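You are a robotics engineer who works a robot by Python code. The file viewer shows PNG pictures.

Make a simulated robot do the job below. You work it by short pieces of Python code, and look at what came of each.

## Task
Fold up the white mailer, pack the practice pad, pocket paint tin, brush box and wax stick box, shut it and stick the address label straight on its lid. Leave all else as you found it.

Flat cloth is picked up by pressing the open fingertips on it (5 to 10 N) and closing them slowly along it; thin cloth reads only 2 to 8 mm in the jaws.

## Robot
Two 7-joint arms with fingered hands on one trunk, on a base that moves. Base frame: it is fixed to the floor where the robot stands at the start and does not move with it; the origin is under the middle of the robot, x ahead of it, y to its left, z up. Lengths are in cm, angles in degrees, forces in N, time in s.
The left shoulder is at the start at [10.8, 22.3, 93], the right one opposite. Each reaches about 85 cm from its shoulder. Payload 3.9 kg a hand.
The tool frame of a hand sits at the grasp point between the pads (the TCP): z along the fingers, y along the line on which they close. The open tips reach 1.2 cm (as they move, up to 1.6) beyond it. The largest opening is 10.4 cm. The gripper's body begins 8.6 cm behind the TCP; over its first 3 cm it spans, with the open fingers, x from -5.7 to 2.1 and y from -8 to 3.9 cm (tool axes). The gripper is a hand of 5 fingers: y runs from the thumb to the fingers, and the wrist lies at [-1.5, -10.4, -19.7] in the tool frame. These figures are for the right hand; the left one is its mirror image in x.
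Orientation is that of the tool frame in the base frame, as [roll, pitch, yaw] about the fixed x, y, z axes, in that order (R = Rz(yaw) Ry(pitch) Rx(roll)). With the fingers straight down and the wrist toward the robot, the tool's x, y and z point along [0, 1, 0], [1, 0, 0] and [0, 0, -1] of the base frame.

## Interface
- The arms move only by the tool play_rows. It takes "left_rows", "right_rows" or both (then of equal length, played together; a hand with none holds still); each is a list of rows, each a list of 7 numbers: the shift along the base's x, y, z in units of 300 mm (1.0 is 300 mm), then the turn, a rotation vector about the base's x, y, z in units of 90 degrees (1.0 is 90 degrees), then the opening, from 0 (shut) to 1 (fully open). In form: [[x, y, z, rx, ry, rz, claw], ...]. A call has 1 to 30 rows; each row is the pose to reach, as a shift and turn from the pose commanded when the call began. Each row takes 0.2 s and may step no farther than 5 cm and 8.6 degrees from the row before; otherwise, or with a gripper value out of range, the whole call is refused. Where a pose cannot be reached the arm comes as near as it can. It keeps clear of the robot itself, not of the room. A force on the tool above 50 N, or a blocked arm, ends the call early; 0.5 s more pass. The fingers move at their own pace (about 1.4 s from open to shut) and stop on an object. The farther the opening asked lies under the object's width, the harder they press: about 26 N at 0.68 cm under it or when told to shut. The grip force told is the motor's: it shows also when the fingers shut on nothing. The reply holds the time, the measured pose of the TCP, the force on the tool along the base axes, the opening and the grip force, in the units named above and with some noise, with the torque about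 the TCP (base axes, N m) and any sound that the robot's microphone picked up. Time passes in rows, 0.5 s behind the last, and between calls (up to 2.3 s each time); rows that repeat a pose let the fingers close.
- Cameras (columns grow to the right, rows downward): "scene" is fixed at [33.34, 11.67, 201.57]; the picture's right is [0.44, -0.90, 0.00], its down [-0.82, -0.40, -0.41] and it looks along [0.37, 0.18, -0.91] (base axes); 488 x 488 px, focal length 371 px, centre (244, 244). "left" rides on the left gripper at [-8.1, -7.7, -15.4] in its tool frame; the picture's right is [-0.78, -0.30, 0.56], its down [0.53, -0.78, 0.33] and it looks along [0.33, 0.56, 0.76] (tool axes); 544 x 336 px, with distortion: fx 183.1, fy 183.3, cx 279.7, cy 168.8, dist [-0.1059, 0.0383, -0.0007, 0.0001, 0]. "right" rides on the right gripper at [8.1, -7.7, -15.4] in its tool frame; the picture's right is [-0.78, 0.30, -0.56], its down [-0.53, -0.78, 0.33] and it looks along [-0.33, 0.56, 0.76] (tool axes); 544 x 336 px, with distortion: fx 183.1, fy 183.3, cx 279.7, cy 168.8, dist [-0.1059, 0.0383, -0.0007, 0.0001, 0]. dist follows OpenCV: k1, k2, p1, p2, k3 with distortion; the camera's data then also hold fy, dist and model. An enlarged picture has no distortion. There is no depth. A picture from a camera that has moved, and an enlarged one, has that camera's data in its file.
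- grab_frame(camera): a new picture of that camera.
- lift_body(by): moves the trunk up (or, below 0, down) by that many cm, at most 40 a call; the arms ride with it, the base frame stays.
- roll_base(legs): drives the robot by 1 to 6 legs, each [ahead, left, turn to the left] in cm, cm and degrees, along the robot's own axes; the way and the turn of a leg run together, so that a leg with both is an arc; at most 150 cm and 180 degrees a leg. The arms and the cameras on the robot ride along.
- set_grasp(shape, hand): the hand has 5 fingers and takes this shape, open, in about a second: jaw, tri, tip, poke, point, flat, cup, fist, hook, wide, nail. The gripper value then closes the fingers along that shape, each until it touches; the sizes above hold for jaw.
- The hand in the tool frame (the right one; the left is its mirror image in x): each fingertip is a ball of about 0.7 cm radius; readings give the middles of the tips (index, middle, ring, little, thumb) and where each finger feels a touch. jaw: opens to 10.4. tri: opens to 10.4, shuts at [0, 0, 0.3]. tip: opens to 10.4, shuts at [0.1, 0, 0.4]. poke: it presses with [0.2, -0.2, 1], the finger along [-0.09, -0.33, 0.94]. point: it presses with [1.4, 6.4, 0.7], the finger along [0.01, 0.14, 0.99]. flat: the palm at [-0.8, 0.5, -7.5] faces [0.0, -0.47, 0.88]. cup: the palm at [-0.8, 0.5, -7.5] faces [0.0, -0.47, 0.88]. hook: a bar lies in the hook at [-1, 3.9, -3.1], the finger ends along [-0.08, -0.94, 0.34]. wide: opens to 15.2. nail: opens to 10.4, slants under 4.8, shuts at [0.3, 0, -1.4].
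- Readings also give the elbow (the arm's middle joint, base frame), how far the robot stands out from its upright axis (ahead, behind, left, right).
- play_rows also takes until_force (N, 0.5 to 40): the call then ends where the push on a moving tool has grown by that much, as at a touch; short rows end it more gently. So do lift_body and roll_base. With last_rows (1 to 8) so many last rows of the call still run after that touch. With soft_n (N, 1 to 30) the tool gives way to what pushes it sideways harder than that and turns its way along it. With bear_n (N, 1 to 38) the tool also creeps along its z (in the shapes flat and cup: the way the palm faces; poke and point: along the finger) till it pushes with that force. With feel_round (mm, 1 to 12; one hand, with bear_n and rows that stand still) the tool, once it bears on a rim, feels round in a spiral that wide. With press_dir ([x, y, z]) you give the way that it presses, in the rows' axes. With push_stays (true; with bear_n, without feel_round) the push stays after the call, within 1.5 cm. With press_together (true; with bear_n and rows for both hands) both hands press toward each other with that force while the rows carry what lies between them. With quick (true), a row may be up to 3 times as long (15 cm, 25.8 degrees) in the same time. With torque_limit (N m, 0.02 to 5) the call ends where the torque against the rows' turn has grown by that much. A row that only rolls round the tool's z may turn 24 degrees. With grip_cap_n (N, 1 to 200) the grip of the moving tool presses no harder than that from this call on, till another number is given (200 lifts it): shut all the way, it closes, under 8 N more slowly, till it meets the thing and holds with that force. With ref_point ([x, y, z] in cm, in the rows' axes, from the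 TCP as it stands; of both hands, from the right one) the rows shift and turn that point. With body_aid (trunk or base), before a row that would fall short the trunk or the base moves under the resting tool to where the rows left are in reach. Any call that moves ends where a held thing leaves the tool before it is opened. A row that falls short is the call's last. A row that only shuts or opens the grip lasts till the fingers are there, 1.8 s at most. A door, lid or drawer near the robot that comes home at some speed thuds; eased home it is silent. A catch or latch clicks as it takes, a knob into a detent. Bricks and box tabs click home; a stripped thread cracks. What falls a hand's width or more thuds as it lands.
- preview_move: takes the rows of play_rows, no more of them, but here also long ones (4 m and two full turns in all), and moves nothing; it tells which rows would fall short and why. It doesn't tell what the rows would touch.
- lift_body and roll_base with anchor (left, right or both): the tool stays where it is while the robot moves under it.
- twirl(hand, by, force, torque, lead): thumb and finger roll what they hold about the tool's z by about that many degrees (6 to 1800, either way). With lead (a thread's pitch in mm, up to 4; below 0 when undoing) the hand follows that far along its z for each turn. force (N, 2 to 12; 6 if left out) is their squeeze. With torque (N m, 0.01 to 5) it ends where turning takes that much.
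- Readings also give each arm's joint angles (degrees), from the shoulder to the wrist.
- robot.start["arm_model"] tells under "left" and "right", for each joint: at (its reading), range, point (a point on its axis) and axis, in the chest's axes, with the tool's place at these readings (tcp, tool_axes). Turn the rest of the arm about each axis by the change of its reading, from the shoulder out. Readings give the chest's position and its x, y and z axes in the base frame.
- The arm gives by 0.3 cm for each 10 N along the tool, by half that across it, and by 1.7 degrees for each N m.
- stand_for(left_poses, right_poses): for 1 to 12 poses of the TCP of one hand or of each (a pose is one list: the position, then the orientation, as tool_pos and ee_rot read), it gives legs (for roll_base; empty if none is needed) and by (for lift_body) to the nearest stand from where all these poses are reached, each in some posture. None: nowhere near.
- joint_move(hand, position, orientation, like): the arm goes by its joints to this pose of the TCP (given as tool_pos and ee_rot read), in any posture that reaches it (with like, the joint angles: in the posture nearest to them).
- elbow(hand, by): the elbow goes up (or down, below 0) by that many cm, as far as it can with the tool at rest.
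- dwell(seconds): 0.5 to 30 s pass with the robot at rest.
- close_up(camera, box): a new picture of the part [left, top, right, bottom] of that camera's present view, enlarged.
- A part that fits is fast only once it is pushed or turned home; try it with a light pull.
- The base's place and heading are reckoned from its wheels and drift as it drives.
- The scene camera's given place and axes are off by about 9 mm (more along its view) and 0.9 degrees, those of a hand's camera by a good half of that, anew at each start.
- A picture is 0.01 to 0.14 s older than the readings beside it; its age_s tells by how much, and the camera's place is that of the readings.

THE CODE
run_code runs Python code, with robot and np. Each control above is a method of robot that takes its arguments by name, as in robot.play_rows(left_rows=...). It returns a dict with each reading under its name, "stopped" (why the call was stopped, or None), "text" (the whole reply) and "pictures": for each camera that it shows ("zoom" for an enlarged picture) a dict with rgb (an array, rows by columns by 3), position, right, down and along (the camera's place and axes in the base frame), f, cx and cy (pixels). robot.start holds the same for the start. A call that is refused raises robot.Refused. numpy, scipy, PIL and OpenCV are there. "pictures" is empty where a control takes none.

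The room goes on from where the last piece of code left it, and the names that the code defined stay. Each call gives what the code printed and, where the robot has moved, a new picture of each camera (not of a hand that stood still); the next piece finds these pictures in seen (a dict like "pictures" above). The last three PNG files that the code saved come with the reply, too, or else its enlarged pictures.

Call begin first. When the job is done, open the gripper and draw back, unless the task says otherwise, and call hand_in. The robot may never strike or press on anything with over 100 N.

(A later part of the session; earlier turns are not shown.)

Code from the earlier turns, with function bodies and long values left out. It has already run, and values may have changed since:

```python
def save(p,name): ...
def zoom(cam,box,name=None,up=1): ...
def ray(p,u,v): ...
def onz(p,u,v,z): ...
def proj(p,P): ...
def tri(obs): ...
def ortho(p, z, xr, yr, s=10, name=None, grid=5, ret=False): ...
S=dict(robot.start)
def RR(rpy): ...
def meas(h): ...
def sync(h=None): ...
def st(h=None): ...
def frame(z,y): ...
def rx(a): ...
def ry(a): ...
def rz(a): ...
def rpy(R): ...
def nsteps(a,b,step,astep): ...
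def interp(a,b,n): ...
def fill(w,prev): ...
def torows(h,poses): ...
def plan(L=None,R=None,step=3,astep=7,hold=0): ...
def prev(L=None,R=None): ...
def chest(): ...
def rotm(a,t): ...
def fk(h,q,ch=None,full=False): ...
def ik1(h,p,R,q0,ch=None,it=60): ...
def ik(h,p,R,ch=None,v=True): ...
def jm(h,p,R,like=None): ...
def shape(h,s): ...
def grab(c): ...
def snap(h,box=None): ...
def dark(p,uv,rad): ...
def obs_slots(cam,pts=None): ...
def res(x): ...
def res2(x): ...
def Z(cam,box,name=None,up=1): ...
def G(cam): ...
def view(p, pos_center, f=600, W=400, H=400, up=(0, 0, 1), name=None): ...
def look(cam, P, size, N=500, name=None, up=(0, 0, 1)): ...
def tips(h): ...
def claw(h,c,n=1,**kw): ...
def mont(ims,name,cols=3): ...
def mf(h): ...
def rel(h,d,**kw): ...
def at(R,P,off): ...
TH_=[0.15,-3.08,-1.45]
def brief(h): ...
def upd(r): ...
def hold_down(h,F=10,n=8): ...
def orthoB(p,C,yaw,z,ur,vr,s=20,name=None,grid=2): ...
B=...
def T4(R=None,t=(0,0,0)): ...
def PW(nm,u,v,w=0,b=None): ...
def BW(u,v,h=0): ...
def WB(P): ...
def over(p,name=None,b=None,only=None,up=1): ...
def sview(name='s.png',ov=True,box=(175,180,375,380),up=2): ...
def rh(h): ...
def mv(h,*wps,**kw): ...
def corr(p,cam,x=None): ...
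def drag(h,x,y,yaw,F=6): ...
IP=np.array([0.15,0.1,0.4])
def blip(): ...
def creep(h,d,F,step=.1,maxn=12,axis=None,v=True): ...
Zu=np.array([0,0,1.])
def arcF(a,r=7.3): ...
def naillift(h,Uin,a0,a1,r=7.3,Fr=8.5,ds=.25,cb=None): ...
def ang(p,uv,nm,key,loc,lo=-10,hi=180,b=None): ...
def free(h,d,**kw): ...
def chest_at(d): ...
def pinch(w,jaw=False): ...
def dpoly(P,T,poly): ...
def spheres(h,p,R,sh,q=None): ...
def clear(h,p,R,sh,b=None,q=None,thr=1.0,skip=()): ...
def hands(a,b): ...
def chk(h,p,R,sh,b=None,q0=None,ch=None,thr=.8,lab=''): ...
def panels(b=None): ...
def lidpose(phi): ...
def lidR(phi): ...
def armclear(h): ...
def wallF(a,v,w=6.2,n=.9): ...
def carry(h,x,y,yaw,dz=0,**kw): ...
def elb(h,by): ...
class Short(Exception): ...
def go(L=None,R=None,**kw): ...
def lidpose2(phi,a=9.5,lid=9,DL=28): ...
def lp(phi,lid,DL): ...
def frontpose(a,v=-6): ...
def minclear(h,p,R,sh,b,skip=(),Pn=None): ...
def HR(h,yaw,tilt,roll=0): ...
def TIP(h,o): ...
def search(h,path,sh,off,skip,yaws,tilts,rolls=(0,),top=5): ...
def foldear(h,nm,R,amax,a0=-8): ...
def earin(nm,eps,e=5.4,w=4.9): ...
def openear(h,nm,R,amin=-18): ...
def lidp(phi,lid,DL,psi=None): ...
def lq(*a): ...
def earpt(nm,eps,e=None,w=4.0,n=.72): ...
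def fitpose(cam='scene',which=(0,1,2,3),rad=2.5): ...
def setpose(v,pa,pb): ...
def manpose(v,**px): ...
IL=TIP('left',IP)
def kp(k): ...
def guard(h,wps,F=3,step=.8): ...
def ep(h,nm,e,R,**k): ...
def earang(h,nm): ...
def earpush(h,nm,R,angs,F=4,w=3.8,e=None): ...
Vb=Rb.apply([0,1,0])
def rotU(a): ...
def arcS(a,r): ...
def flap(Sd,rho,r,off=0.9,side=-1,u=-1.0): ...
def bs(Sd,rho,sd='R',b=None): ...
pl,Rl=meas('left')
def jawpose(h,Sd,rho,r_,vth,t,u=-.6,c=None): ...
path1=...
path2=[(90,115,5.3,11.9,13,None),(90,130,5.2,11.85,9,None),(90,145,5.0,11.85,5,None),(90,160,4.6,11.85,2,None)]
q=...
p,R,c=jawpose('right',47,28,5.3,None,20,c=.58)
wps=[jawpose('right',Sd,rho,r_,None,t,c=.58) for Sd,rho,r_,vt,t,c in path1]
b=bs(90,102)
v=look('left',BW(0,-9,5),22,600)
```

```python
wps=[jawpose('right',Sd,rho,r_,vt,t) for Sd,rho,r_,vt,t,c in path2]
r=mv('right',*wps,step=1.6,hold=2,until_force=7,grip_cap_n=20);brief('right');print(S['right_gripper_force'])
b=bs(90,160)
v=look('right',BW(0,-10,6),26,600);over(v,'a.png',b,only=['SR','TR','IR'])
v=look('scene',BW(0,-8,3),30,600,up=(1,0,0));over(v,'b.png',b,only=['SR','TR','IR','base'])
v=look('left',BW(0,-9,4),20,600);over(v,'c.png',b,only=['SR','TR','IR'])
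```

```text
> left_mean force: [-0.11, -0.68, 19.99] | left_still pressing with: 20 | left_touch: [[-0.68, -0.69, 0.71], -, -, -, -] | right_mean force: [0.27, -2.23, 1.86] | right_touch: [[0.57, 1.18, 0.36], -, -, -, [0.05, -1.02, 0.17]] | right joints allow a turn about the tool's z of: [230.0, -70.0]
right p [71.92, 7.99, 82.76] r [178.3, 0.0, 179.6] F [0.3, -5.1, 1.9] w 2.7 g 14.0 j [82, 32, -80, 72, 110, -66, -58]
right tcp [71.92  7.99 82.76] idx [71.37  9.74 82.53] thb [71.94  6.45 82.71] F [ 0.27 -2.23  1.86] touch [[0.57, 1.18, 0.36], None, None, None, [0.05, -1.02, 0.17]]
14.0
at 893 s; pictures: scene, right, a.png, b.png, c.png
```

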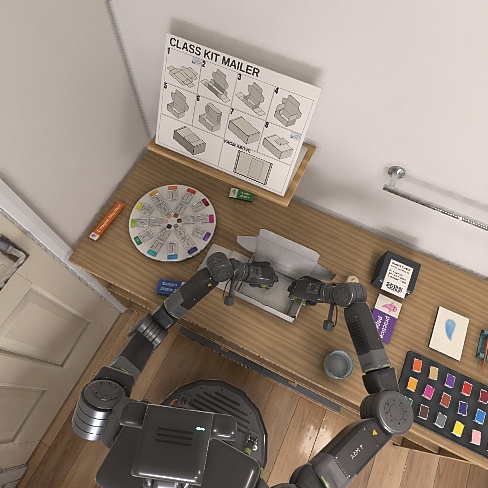

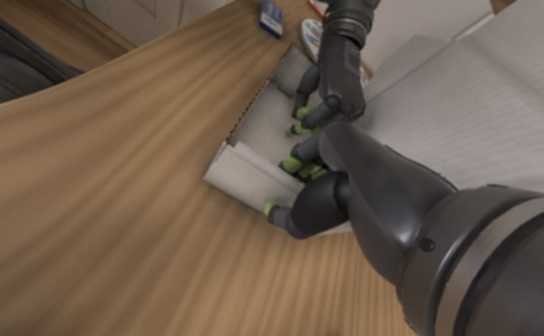

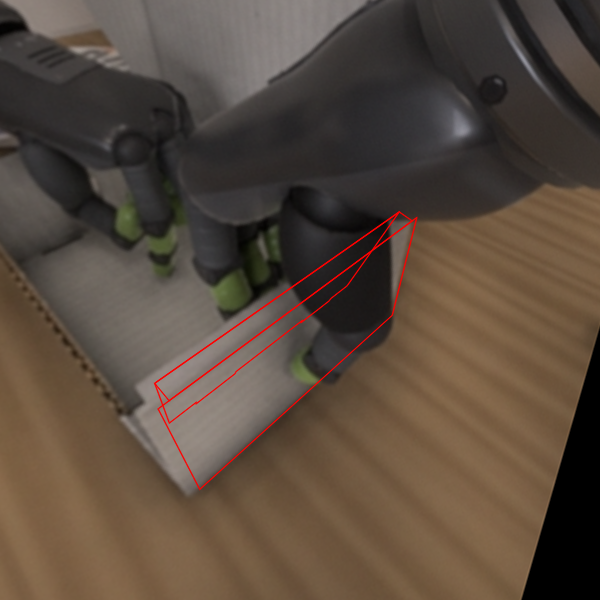

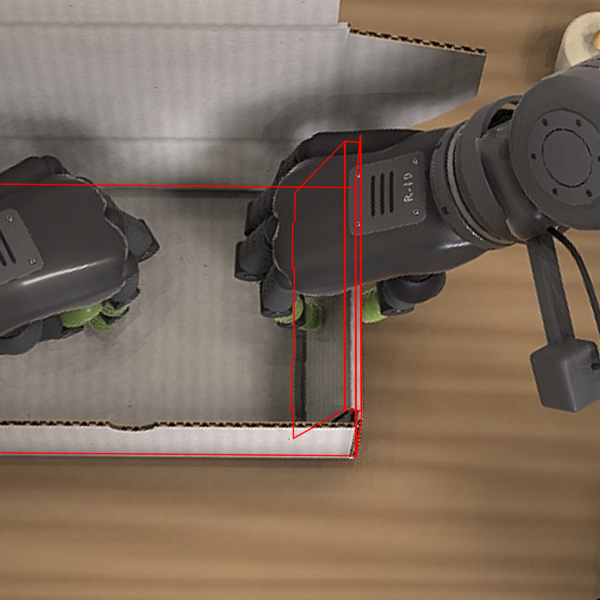

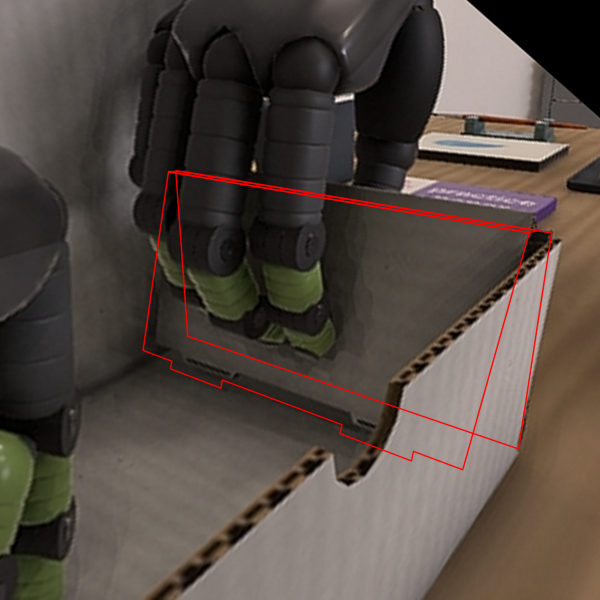

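```python
R=HR('right',90,0)
wps=[(BW(-.6,-10.15,3.4),R,.17),(BW(-.6,-10.4,3.35),R,.10),(BW(-.6,-10.5,3.3),R,0.0)]
r=mv('right',*wps,step=1.6,hold=5,grip_cap_n=24);brief('right');print(S['right_gripper_force'],S['right_fingertips'])
b=bs(90,180)
v=look('right',BW(0,-10,6),26,600);over(v,'a.png',b,only=['SR','TR','IR'])
v=look('scene',BW(0,-8,3),30,600,up=(1,0,0));over(v,'b.png',b,only=['SR','TR','IR','base'])
v=look('left',BW(0,-9,4),20,600);over(v,'c.png',b,only=['SR','TR','IR'])
```

```text
> left_mean force: [0.01, -1.58, 20.14] | left_still pressing with: 20 | left_touch: [[-0.68, -0.75, 0.66], -, -, -, -] | right_mean force: [2.18, -0.64, 2.33] | right_touch: [[0.46, 0.87, 0.48], [-0.96, 0.91, 0.41], [-2.73, 0.76, 0.0], [-4.28, 0.75, -1.17], [0.02, -0.37, 0.16]] | right joints allow a turn about the tool's z of: [230.0, -70.0]
right p [71.72, 7.47, 82.66] r [-180.0, 0.0, 179.7] F [1.8, -0.3, 1.4] w 1.35 g 24.4 j [83, 32, -81, 72, 109, -67, -58]
right tcp [71.72  7.47 82.66] idx [71.2   8.77 82.25] thb [71.73  6.55 82.6 ] F [ 2.18 -0.64  2.33] touch [[0.46, 0.87, 0.48], [-0.96, 0.91, 0.41], [-2.73, 0.76, 0.0], [-4.28, 0.75, -1.17], [0.02, -0.37, 0.16]]
24.4 [[0.53, 1.3, 0.41], [-1.04, 1.39, 0.27], [-2.68, 1.38, -0.19], [-4.31, 1.2, -1.19], [-0.01, -0.92, 0.06]]
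at 895 s; pictures: scene, right, a.png, b.png, c.png
```

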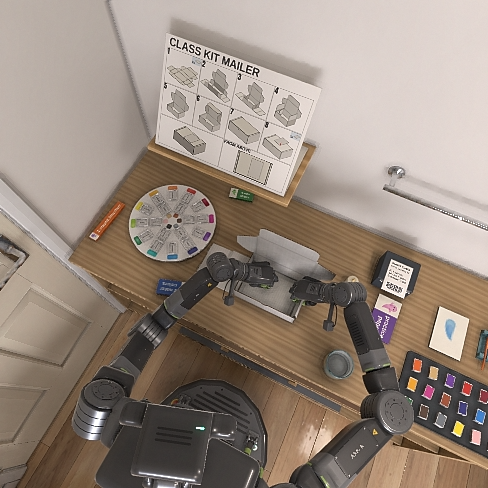

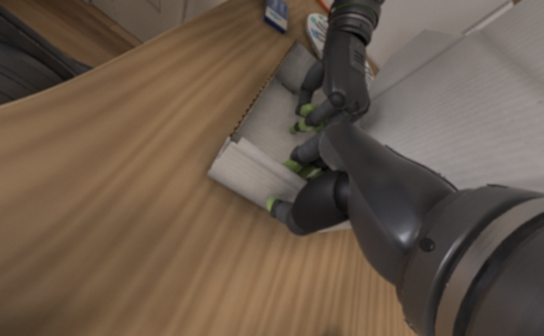

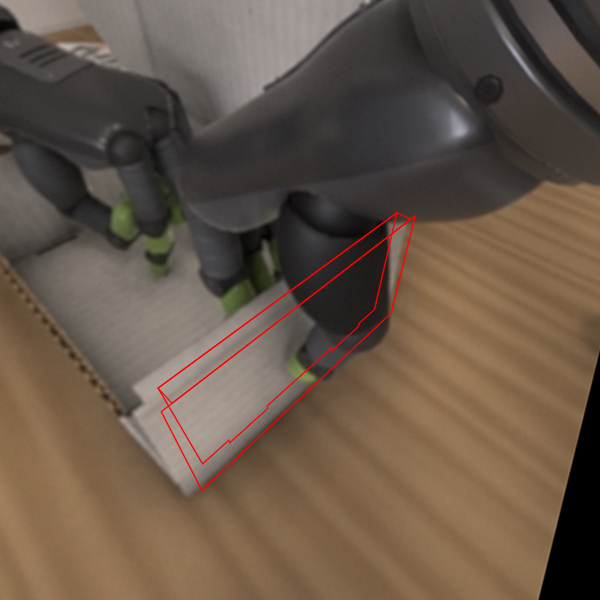

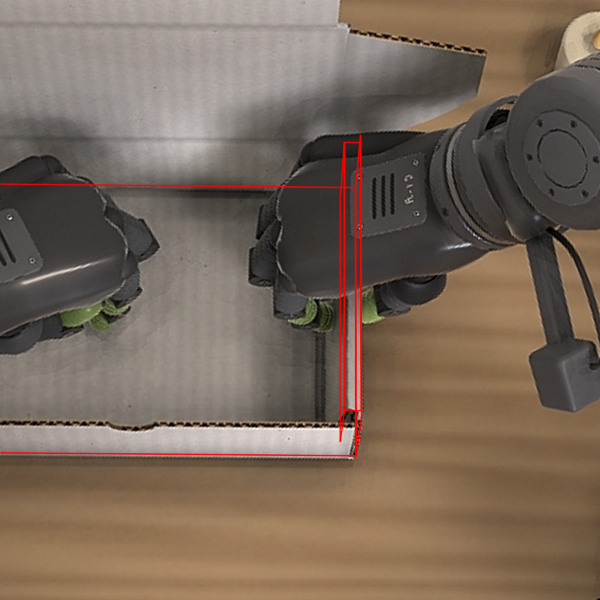

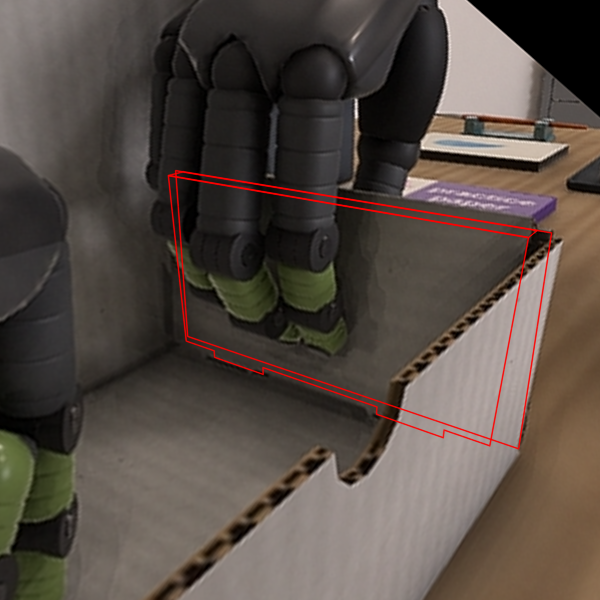

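```python
b=bs(90,180)
v=look('left',BW(1,-10,1),10,700,'a.png')
v=look('left',BW(-6,-10.5,7),6,700);over(v,'b.png',b,only=['SR','TR','IR'])
v=look('right',BW(-6,-10.5,7),7,700);over(v,'c.png',b,only=['SR','TR','IR'])
```

```text
at 895 s; pictures: a.png, b.png, c.png
```

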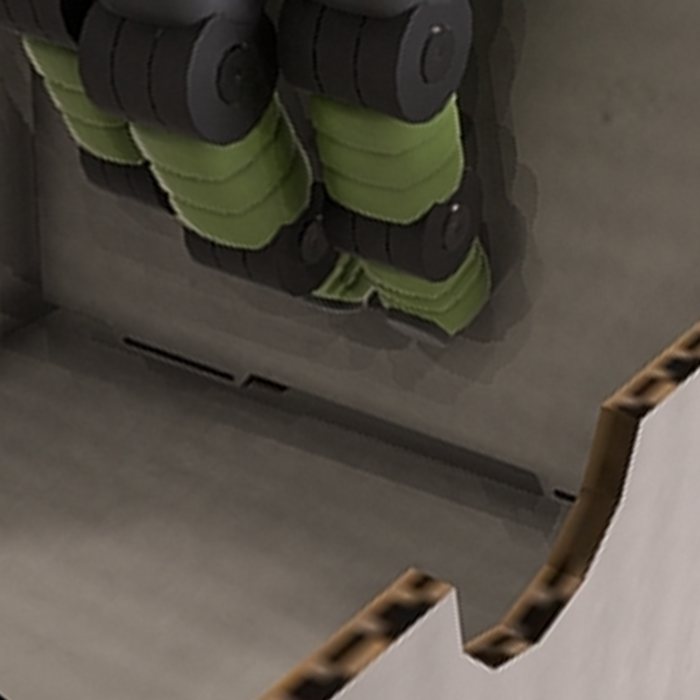

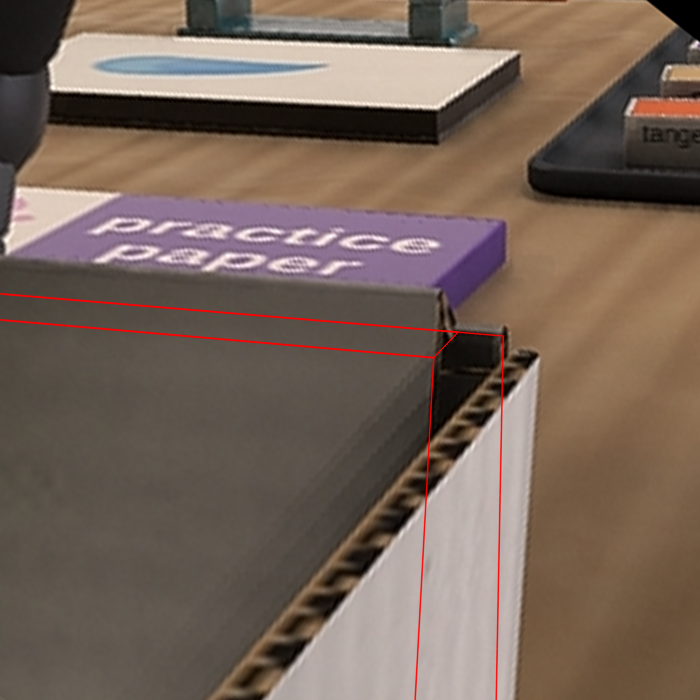

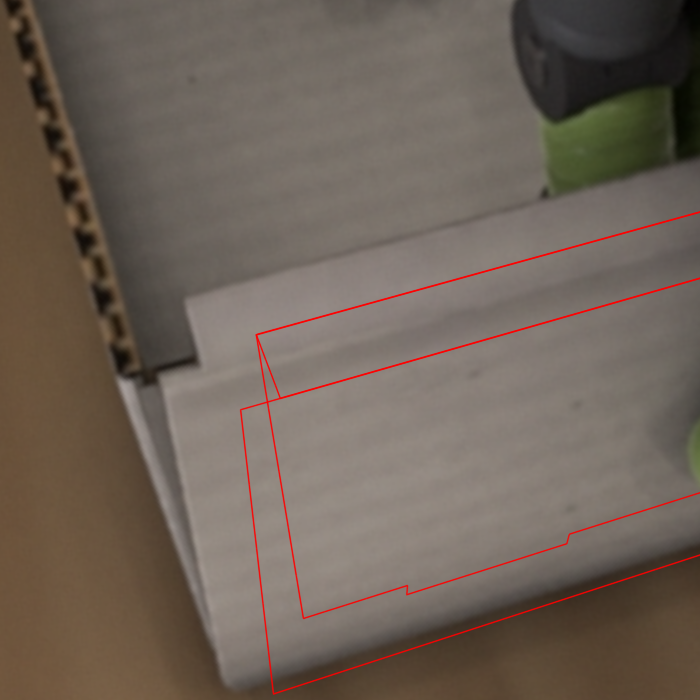

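```python
for i in range(5):
    r=rel('right',[0,0,-.3],hold=2,v=False)
    ex=[l for l in r['text'].split('\n') if l.split(':')[0] not in robot.start and not l.startswith(('at ','left_','right_','right joints','left joints'))]
    print(S['right_tool_pos'],mf('right'),S['right_width'],ex)
    if ex or mf('right')[2]>28: break
v=look('left',BW(1,-10,1),10,700,'a.png')
v=look('left',BW(-6,-10.5,7),6,700);over(v,'b.png',b,only=['SR','TR','IR'])
```

```text
[71.72, 7.46, 82.61] [ 1.19 -2.15  6.35] 1.33 []
[71.78, 7.39, 82.51] [ 2.4  -2.05  9.32] 1.33 []
[71.68, 7.27, 82.36] [ 1.82 -2.45 12.5 ] 1.33 []
[71.71, 7.33, 82.16] [ 0.48 -3.49 15.29] 1.3 []
[71.84, 7.27, 82.21] [ 0.87 -4.45 19.75] 1.2 []
at 899 s; pictures: scene, right, a.png, b.png
```

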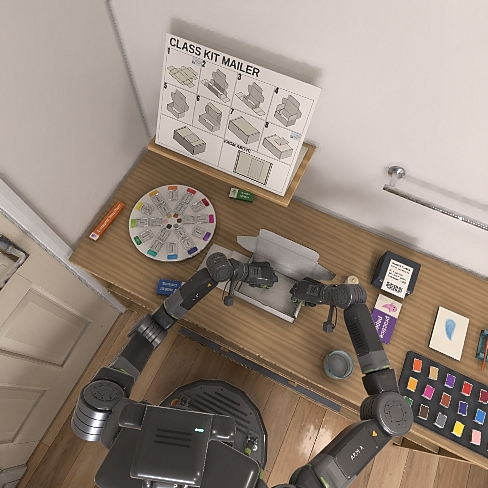

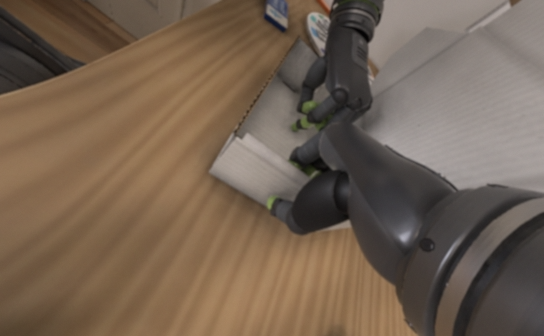

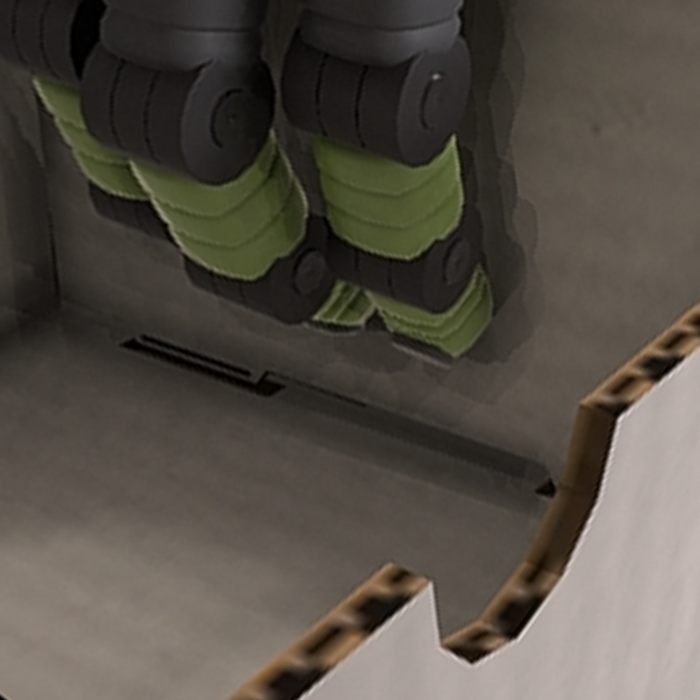

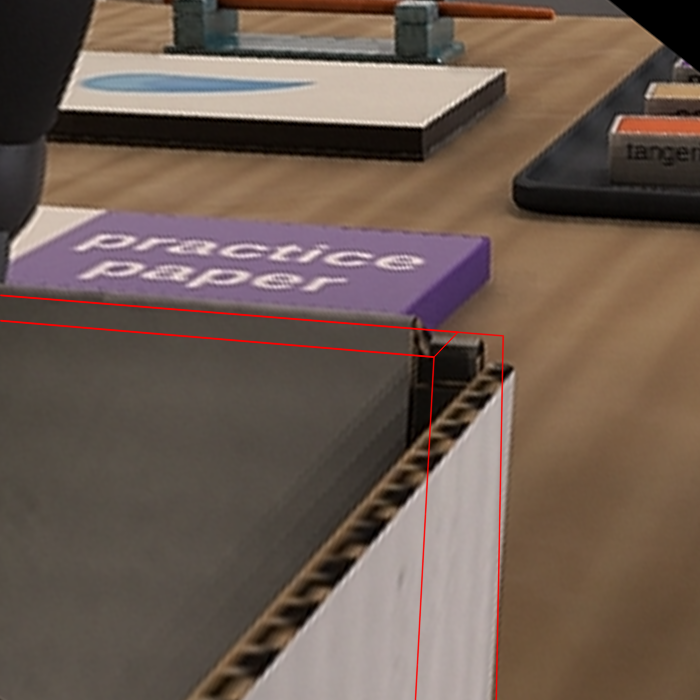

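```python
def extra(r): return [l for l in r['text'].split('\n') if l.split(':')[0] not in robot.start and not l.startswith(('at ','left_','right_','right joints','left joints'))]
for i in range(4):
    r=rel('right',[0,-0.03,-.3],hold=2,v=False)
    ex=extra(r)
    print(S['right_tool_pos'],mf('right'),S['right_width'],ex)
    if ex or mf('right')[2]>28: break
v=look('left',BW(1,-10,1),10,700,'a.png')
v=look('left',BW(-6,-10.5,7),6,700);over(v,'b.png',b,only=['SR','TR','IR'])
```

```text
[71.68, 7.33, 81.98] [ 0.15 -6.57 21.93] 1.2 []
!! right off 1.25 0.7
[71.75, 7.3, 81.74] [-0.35 -5.66 22.79] 1.21 []
!! right off 1.26 0.7
[71.78, 7.3, 81.45] [-0.57 -4.83 22.44] 1.21 []
[71.66, 7.35, 81.07] [-1.35 -4.04 21.86] 1.2 []
at 902 s; pictures: scene, right, a.png, b.png
```

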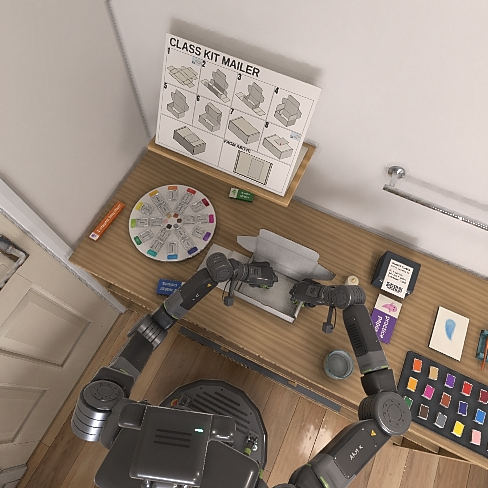

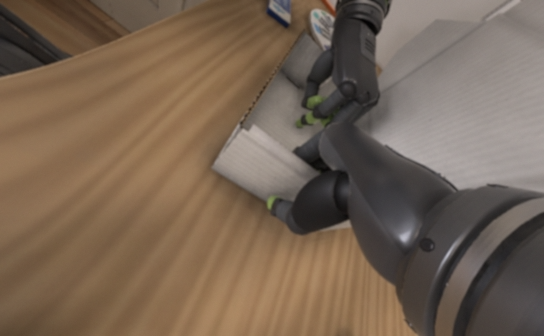

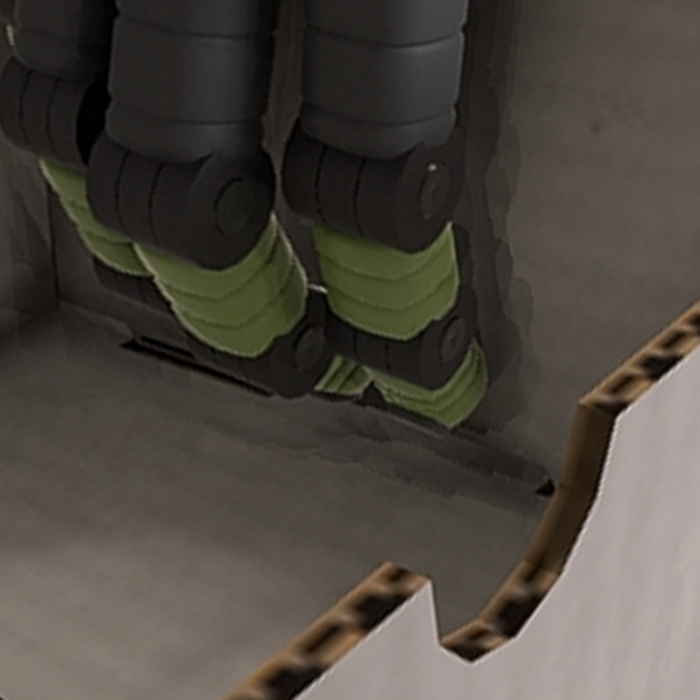

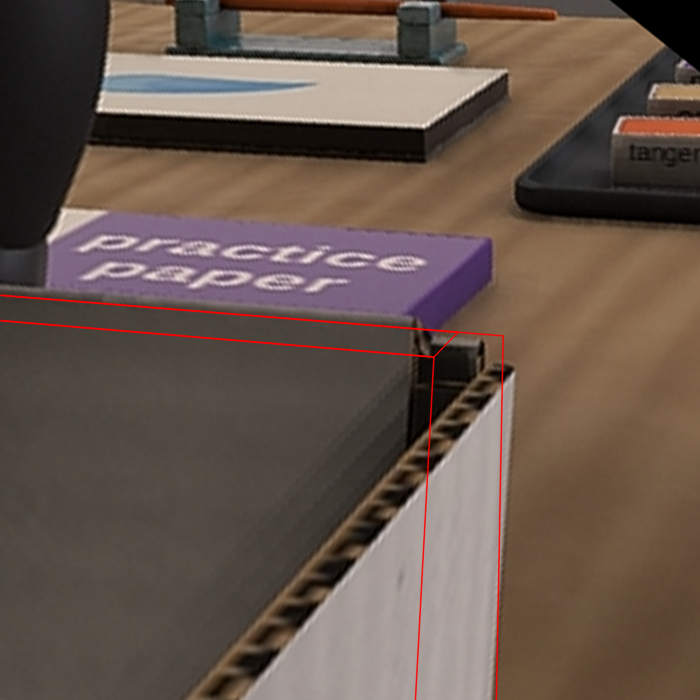

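```python
sync('right')
r=free('right',[0,0.1,0.0]);brief('right')
r=go(R=[(BW(-.6,-10.55,2.4),HR('right',90,0),0.0)],hold=3,grip_cap_n=7,v=False);brief('right');print(S['right_gripper_force'],S['right_width'],extra(r))
sync('left');free('left',[0,0,3]);brief('left')
pl,Rl=meas('left')
mv('left',(BW(-1,2.5,16),Rl),v=False);st('left')
pr,Rr=meas('right');shr=pinch(1.2,True)
for y in (0,15,30,45):
    for t in (20,30,40):
        R=HR('left',y,t);p=at(R,BW(-5.3,-10.4,8.4),IL)
        q,e,m,pts=ik1('left',p,R,[70,30,-60,85,80,-60,-20])
        print(y,t,hands((p,R,'poke'),(pr,Rr,shr)),clear('left',p,R,'poke',bs(90,180),q,1.0)[:2],np.round(q),round(e,1),round(m))
```

```text
right tcp [71.66  7.36 81.07] idx [71.2   8.43 80.77] thb [71.66  6.58 80.93] F [-1.52 -4.64 21.88] touch [[0.5, 0.67, 0.3], [-1.15, 0.6, 0.25], [-2.72, 0.6, -0.1], [-4.25, 0.54, -1.24], [0.03, -0.36, 0.12]]
right tcp [71.68  7.42 80.58] idx [71.06  8.55 80.16] thb [71.65  6.39 80.37] F [ 0.11 -2.08  7.17] touch [[0.57, 0.64, 0.34], None, None, None, [0.02, -0.41, 0.17]]
7.5 1.16 []
left tcp [72.52 19.68 81.67] idx [72.45 19.4  81.44] thb [71.34 20.67 85.56] F [-0.21 -0.02  0.31] touch None
left p [71.62, 20.48, 95.18] r [163.2, 0.1, 27.7] F [0.9, -0.7, 0.9] w 0.0 g 0.2 j [57, 14, -24, 95, -119, 84, 161]
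0 20 (2.1, 'id', 'k1') [(0.5, 'I', 'TR'), (0.6, 'I', 'IR')] [  69.    1.  -76.  100.    6. -100.   77.] 0.0 15
0 30 (2.5, 'id', 'k1') [(0.5, 'I', 'TR'), (0.6, 'I', 'IR')] [ 46.  -5. -62. 103. -26. -93.  57.] 0.0 18
0 40 (2.7, 'I', 'k1') [(0.5, 'I', 'TR'), (0.6, 'I', 'IR')] [ 40.  -4. -64. 103. -40. -85.  59.] 0.0 19
15 20 (2.1, 'id', 'k1') [(0.5, 'I', 'TR'), (0.6, 'I', 'IR')] [ 69.   8. -75. 106.  12. -86.  68.] 0.0 29
15 30 (2.5, 'id', 'k1') [(0.5, 'I', 'TR'), (0.6, 'I', 'IR')] [ 53.   6. -66. 109.  -9. -82.  58.] 0.0 29
15 40 (2.7, 'I', 'k1') [(0.5, 'I', 'TR'), (0.6, 'I', 'IR')] [ 42.   6. -63. 110. -26. -73.  56.] 0.0 29
30 20 (2.1, 'p2', 'k1') [(0.5, 'I', 'TR'), (0.6, 'I', 'IR')] [ 66.  14. -70. 107.  19. -72.  53.] 0.0 37
30 30 (2.4, 'id', 'k1') [(0.5, 'I', 'TR'), (0.6, 'I', 'IR')] [ 54.  14. -64. 111.   4. -67.  50.] 0.0 33
30 40 (2.7, 'I', 'k1') [(0.5, 'I', 'TR'), (0.6, 'I', 'IR')] [ 42.  13. -59. 113. -10. -56.  46.] 0.0 31
45 20 (1.9, 'p2', 'palm') [(0.5, 'I', 'TR'), (0.6, 'I', 'IR')] [ 66.  18. -67. 105.  34. -59.  35.] 0.0 39
45 30 (2.4, 'id', 'k1') [(0.5, 'I', 'TR'), (0.6, 'I', 'IR')] [ 56.  20. -62. 109.  23. -51.  34.] 0.0 35
45 40 (2.6, 'id', 'k1') [(0.5, 'I', 'TR'), (0.6, 'I', 'IR')] [ 44.  19. -55. 110.  14. -41.  29.] 0.0 34
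at 907 s; pictures: scene, right, left
```

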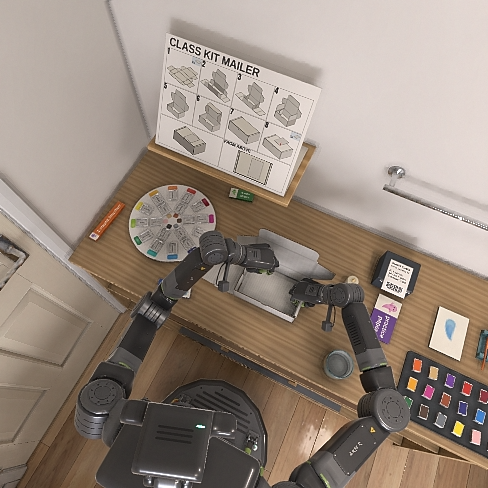

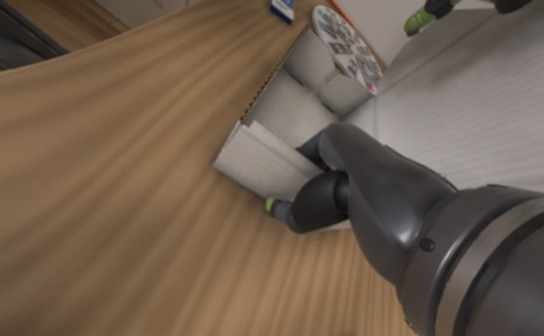

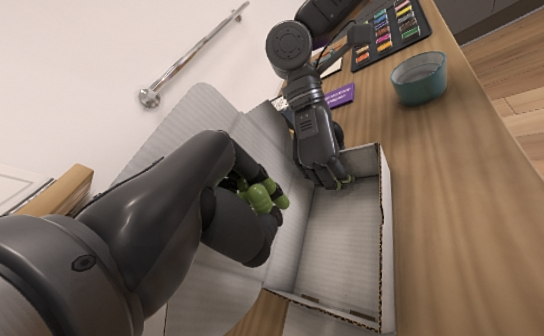

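```python
free('right',[0,0.03,0.38]);brief('right')
sync('left')
R=HR('left',62,17)
mv('left',(np.array([58,36,106.]),R),v=False);st('left')
R2=HR('left',45,20)
q,e,m,pts=ik1('left',np.array([58,36,106.]),R2,[90,30,-60,100,50,-80,20]);print(q,e,m)
jm('left',[58,36,106.],R2,like=q);print(S['left_elbow'])
```

```text
right tcp [71.91  7.48 80.89] idx [71.33  8.53 80.44] thb [71.91  6.53 80.74] F [-0.22  0.38 -0.09] touch [[0.56, 0.6, 0.39], [-1.1, 0.58, 0.46], [-2.73, 0.57, -0.01], None, [0.02, -0.29, 0.16]]
left p [57.98, 36.09, 106.09] r [162.9, 0.1, 27.7] F [0.0, 0.7, -0.2] w 0.0 g 0.1 j [143, 71, -120, 119, -51, 45, 155]
[ 71.56  70.47 -37.09 129.23  90.99 -62.04  12.93] 2.278185114444287e-14 14.766834915303633
left p [57.9, 35.87, 106.16] r [160.0, -0.2, 44.7] F [0.6, 0.4, -0.3] w 0.0 g 0.1 j [82, 73, -47, 130, 93, -59, 14]
[31.38, 70.76, 108.06]
at 917 s; pictures: scene, right, left
```

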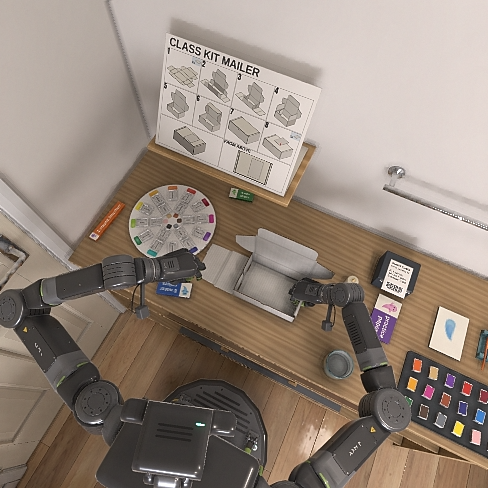

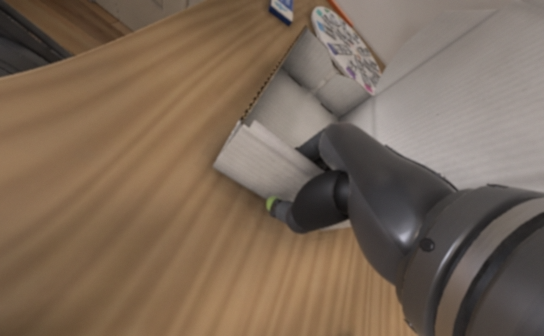

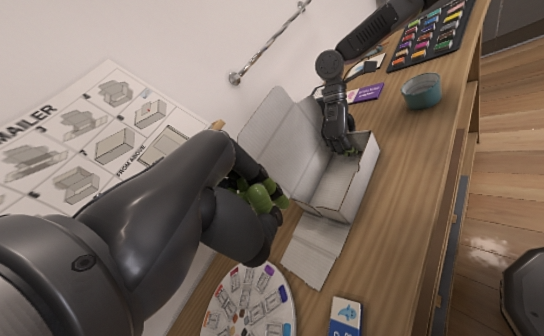

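```python
B['SR']=90;B['TR']=62;B['IR']=120
R=HR('left',35,27)
mv('left',(at(R,BW(-8,0,16),IL),R),(at(R,BW(-5.4,-10.35,10.0),IL),R),hold=2,v=False);brief('left');st('left');print(S['left_elbow'])
v=look('right',BW(-5,-10.5,8),9,600);over(v,'a.png',only=['SR','TR','IR'])
v=look('left',BW(-5,-10.5,8),9,600);over(v,'b.png',only=['SR','TR','IR'])
v=look('scene',BW(-3,-9,7),16,600,up=(1,0,0));over(v,'c.png',only=['SR','TR','IR'])
```

```text
left tcp [67.11  8.01 89.58] idx [67.2   7.71 89.39] thb [65.08  8.72 93.16] F [ 0.1  -0.28 -0.1 ] touch None
left p [67.11, 8.01, 89.58] r [153.3, -0.1, 54.6] F [0.8, 0.0, -0.3] w 0.0 g 0.1 j [66, 18, -70, 112, 17, -64, 52]
[48.11, 48.83, 93.87]
at 921 s; pictures: scene, left, a.png, b.png, c.png
```

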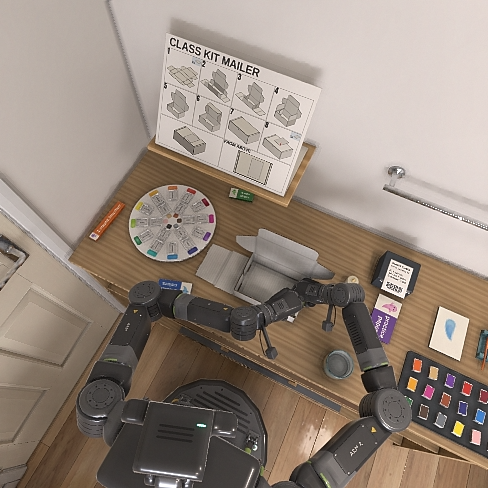

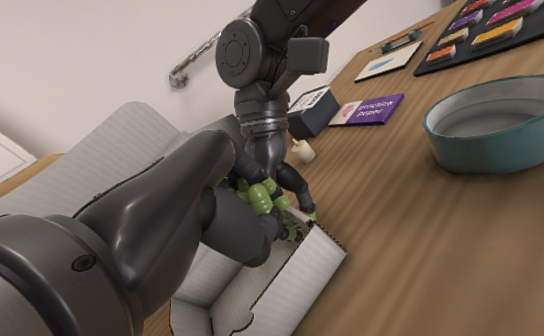

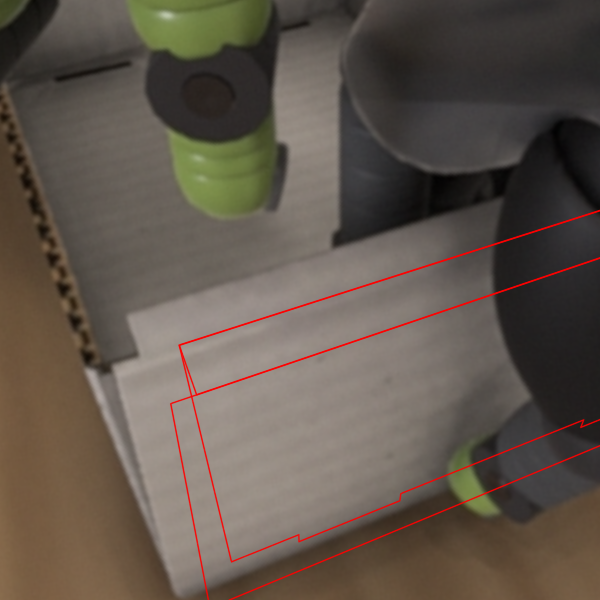

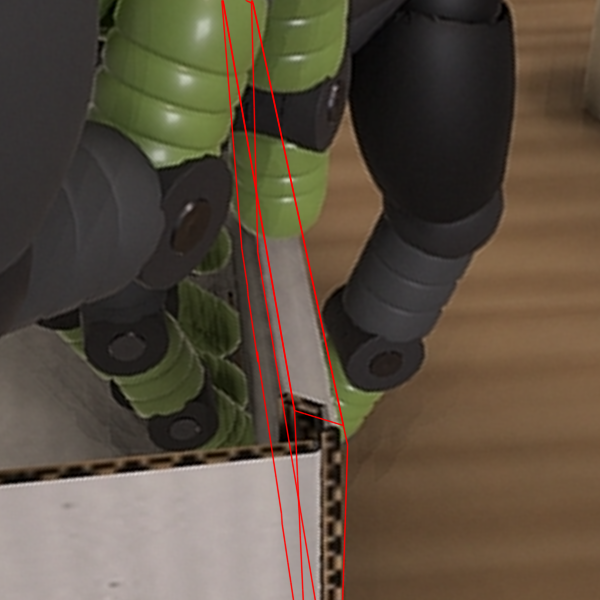

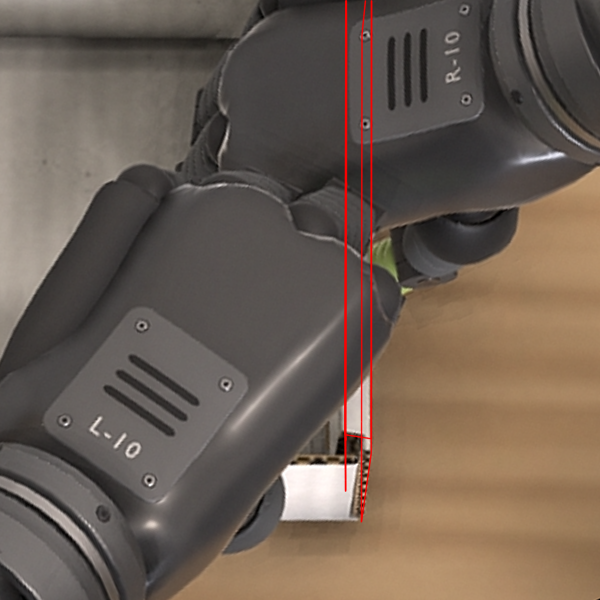

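```python
guard('left',[(at(R,BW(-5.4,-10.25,7.8),IL),R)],F=3,step=.6)
for i in range(8):
    r=rel('left',[0,0,-.2],hold=2,v=False);ex=extra(r)
    print(tips('left')[0].round(2),mf('left'),mf('right'),ex)
    if ex or mf('left')[2]>18: break
v=look('left',BW(-5,-10.5,7),9,600);over(v,'b.png',only=['SR','TR','IR'])
v=look('right',BW(-5,-10.5,8),9,600,'a.png')
```

```text
left tcp [66.89  7.98 87.9 ] idx [67.16  7.57 87.67] thb [64.86  8.69 91.48] F [ 0.1 -0.9  0.8] touch [[-0.03, -0.06, 0.75], None, None, None, None]
GUARD stopped in row 5 (left hand): the force on the tool changed 
[66.72  7.59 87.68] [ 0.57 -0.82  1.78] [-0.58  0.29 -0.2 ] []
[66.76  7.74 87.72] [ 1.71 -0.89  6.65] [-0.66  0.2   0.09] []
[66.67  7.59 87.48] [ 2.04  0.59 10.09] [-1.55 -0.13  0.25] []
[66.77  7.56 87.52] [ 1.06  1.17 11.84] [-1.27 -0.25 -0.05] []
[66.64  7.65 87.42] [ 2.96 -0.09 14.58] [-1.78  0.17 -0.22] []
[66.67  7.77 87.3 ] [ 2.09 -1.3  15.54] [-1.64  1.11  0.06] ['heard: click, click']
at 930 s; pictures: scene, left, b.png, a.png
```

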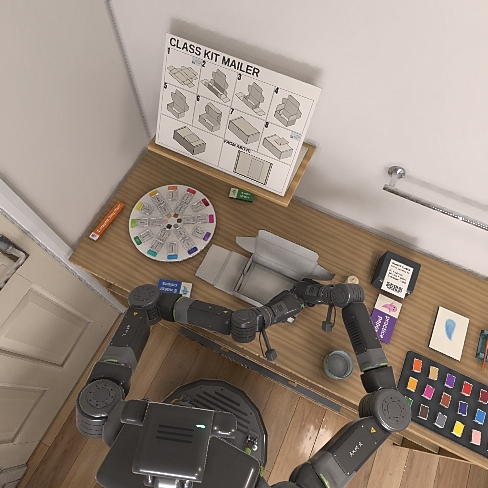

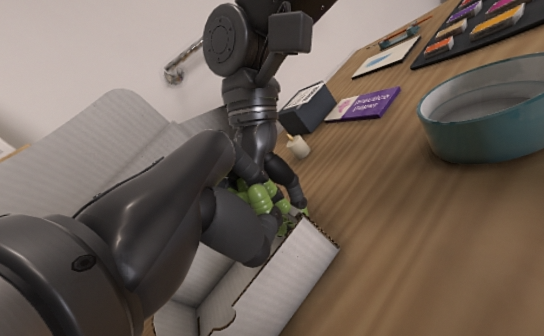

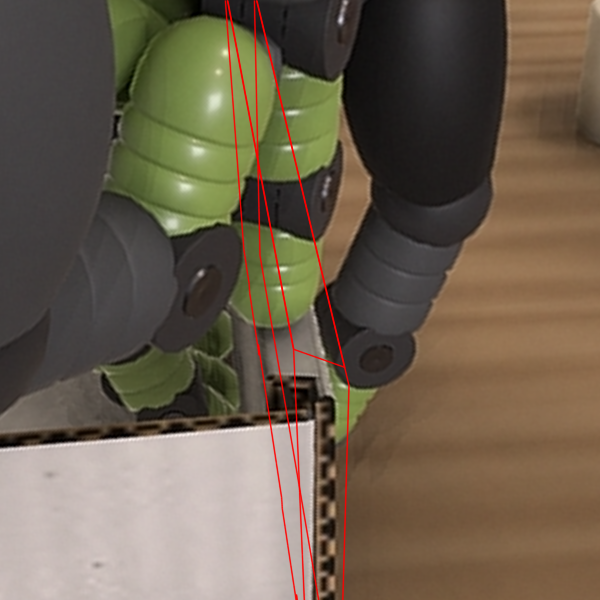

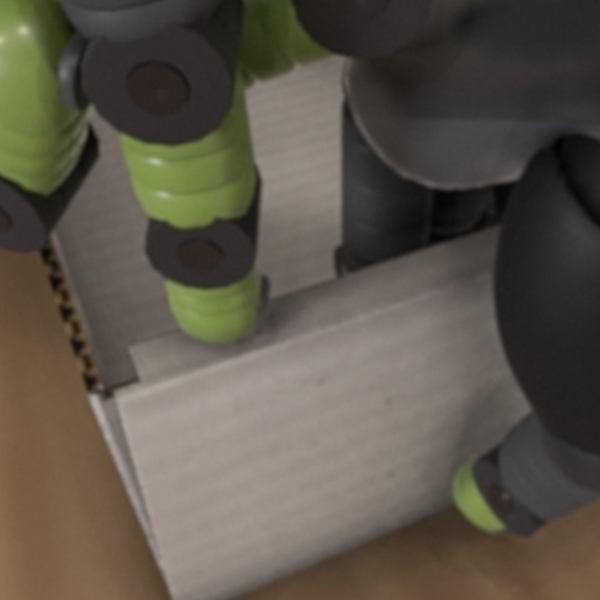

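```python
B['SR']=90;B['TR']=90;B['IR']=90
R=HR('left',35,27)
rel('left',[0,0,3],v=False)
mv('left',(at(R,BW(-10,2,17),IL),R),v=False)
claw('right',0.35,2,grip_cap_n=20)
rel('right',[0,0,12],v=False);brief('right')
mv('right',(BW(-3,-19,17),HR('right',80,10)),v=False)
v=look('left',BW(0,-9,3),22,700,'a.png')
v=look('scene',BW(0,0,3),44,800,up=(1,0,0));over(v,'b.png')
```

```text
right tcp [71.7   7.17 92.61] idx [71.08  9.69 92.21] thb [71.72  4.6  92.3 ] F [ 0.2 -0.8 -0.1] touch None
at 937 s; pictures: scene, right, left, a.png, b.png
```

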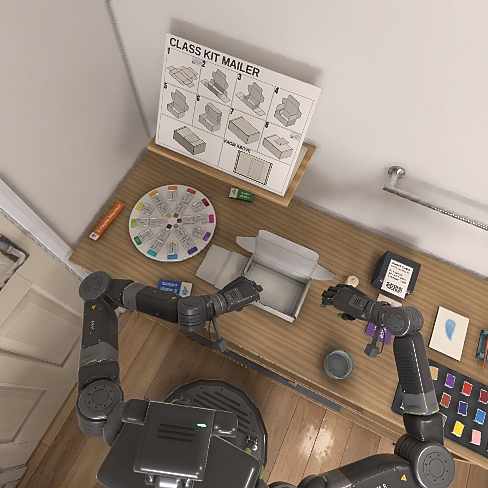

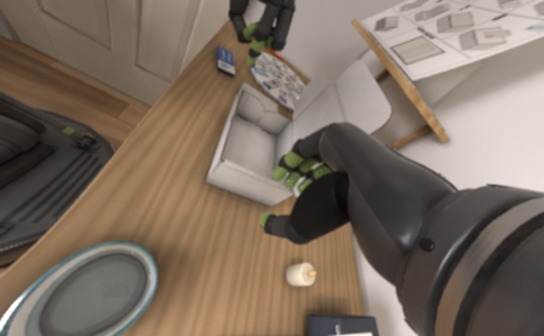

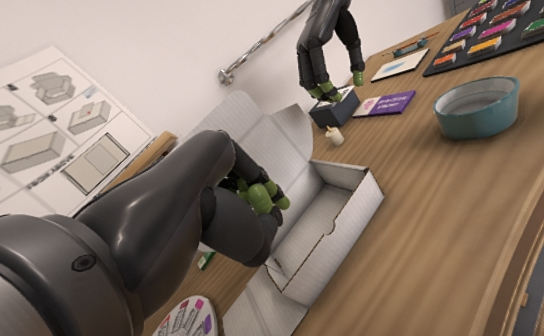

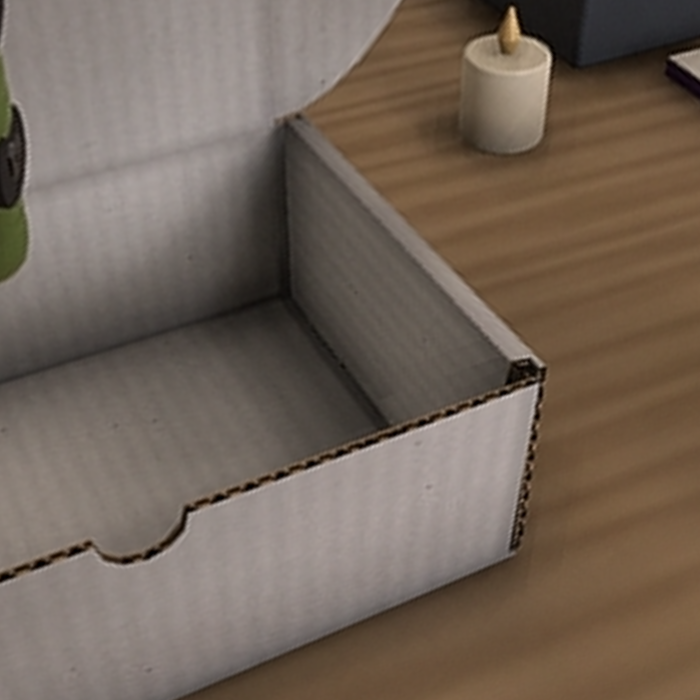

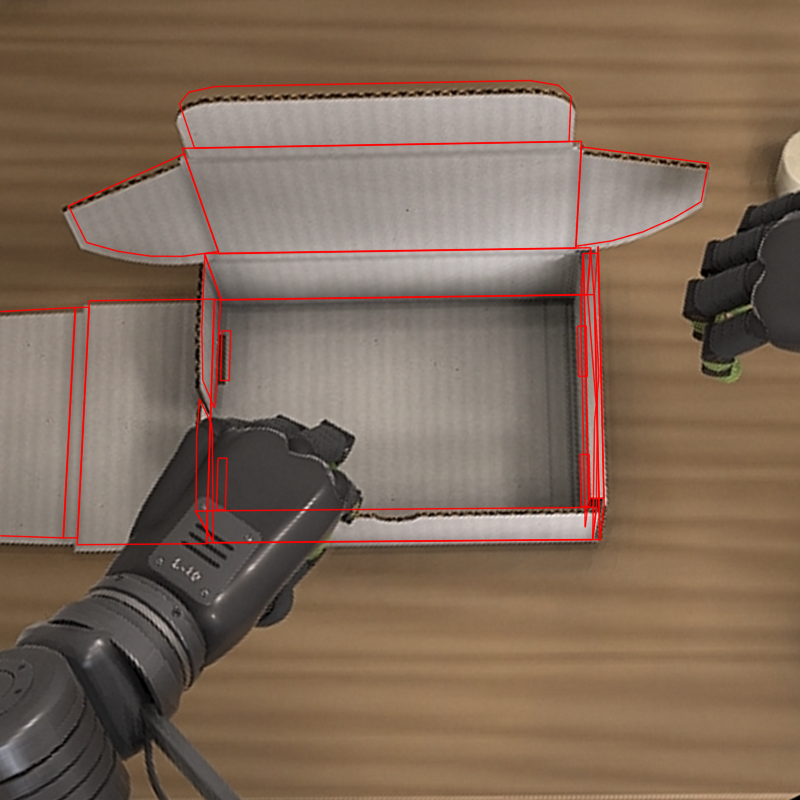

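```python
B['x']=72.35
shape('right','poke')
for y,t,u_,v_ in((62,17,0,-1.2),(62,20,0,-0.8),(55,20,0.5,-1.0),(70,20,0,-0.5)):
    R=HR('right',y,t);chk('right',at(R,BW(u_,v_,0.6),IP),R,'poke',thr=1.5,lab=str((y,t)))
# DL push
for dl in (16,0,-18):
    b=dict(B);b['DL']=dl
    P=PW('DL',7.2,5.0,0.85,b);print(WB(P))
    for y,t in((0,45),(15,45),(25,50)):
        R=HR('left',y,t);chk('left',at(R,P,IL),R,'poke',b,thr=1.2,lab=str((dl,y,t)))
```

```text
right poke [[0.24, 0.54, 0.52], [-0.89, -0.26, -4.2], [-2.51, -0.67, -5.23], [-3.94, -0.93, -5.62], [0.99, 0.01, -3.86]] 0.0 None
(62, 17) right [72.4 16.5 80.3] [ 75  33 -82  88  85 -32 -15] err 0.0 m 56 [(-0.0, 'I', 'base'), (0.3, 'I', 'table'), (0.5, 'palm', 'IR'), (0.5, 'palm', 'TR'), (0.7, 'tb', 'IR'), (0.7, 'tb', 'TR'), (0.9, 'palm', 'SR')]
(62, 20) right [72.4 16.9 80.2] [ 74  34 -82  88  85 -29 -17] err 0.0 m 56 [(-0.0, 'I', 'base'), (0.2, 'palm', 'IR'), (0.2, 'palm', 'TR'), (0.3, 'I', 'table'), (0.6, 'palm', 'SR'), (0.6, 'tb', 'IR'), (0.6, 'tb', 'TR')]
(55, 20) right [72.8 16.7 80.2] [ 76  35 -86  91  68 -26   6] err 0.0 m 53 [(-0.0, 'I', 'base'), (0.2, 'palm', 'IR'), (0.2, 'palm', 'TR'), (0.3, 'I', 'table'), (0.6, 'palm', 'SR'), (0.9, 'tb', 'IR'), (0.9, 'tb', 'TR')]
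(70, 20) right [72.4 17.2 80.2] [ 70  31 -74  82  98 -37 -37] err 0.0 m 54 [(-0.0, 'I', 'base'), (0.2, 'palm', 'IR'), (0.2, 'palm', 'TR'), (0.3, 'I', 'table'), (0.5, 'tb', 'IR'), (0.5, 'tb', 'TR'), (0.7, 'palm', 'SR')]
[ 5.   14.27 14.22]
(16, 0, 45) left [77.1 32.4 93.7] [ 55  39 -56 115 -11 -66  68] err 0.0 m 29 [(0.1, 'I', 'DL'), (0.9, 'id', 'DL')]
(16, 15, 45) left [77.1 32.5 93.7] [ 53  46 -52 114   2 -44  61] err 0.0 m 30 [(0.1, 'I', 'DL'), (0.9, 'id', 'DL')]
(16, 25, 50) left [77.2 32.5 93.7] [ 48  49 -48 110   5 -25  56] err 0.0 m 34 [(0.1, 'I', 'DL'), (0.9, 'id', 'DL')]
[ 6.35 14.7  14.22]
(0, 0, 45) left [78.4 32.8 93.7] [ 55  39 -56 113 -10 -64  68] err 0.0 m 31 [(0.1, 'I', 'DL'), (0.9, 'id', 'DL')]
(0, 15, 45) left [78.5 32.9 93.7] [ 53  46 -51 111   3 -42  60] err 0.0 m 33 [(0.1, 'I', 'DL'), (0.9, 'id', 'DL')]
(0, 25, 50) left [78.5 33.  93.7] [ 49  48 -48 107   7 -23  54] err 0.0 m 37 [(0.1, 'I', 'DL'), (1.1, 'id', 'DL')]
[ 7.94 14.72 14.22]
(-18, 0, 45) left [80.  32.8 93.7] [ 56  37 -55 109  -9 -62  67] err 0.0 m 35 [(0.1, 'I', 'DL'), (0.8, 'id', 'DL')]
(-18, 15, 45) left [80.1 32.9 93.7] [ 55  44 -52 107   4 -41  58] err 0.0 m 37 [(0.1, 'I', 'DL'), (0.9, 'id', 'DL')]
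(-18, 25, 50) left [80.1 33.  93.7] [ 51  47 -49 103   9 -22  52] err 0.0 m 41 [(0.1, 'I', 'DL'), (1.1, 'id', 'DL')]
at 938 s; pictures: scene, right
```

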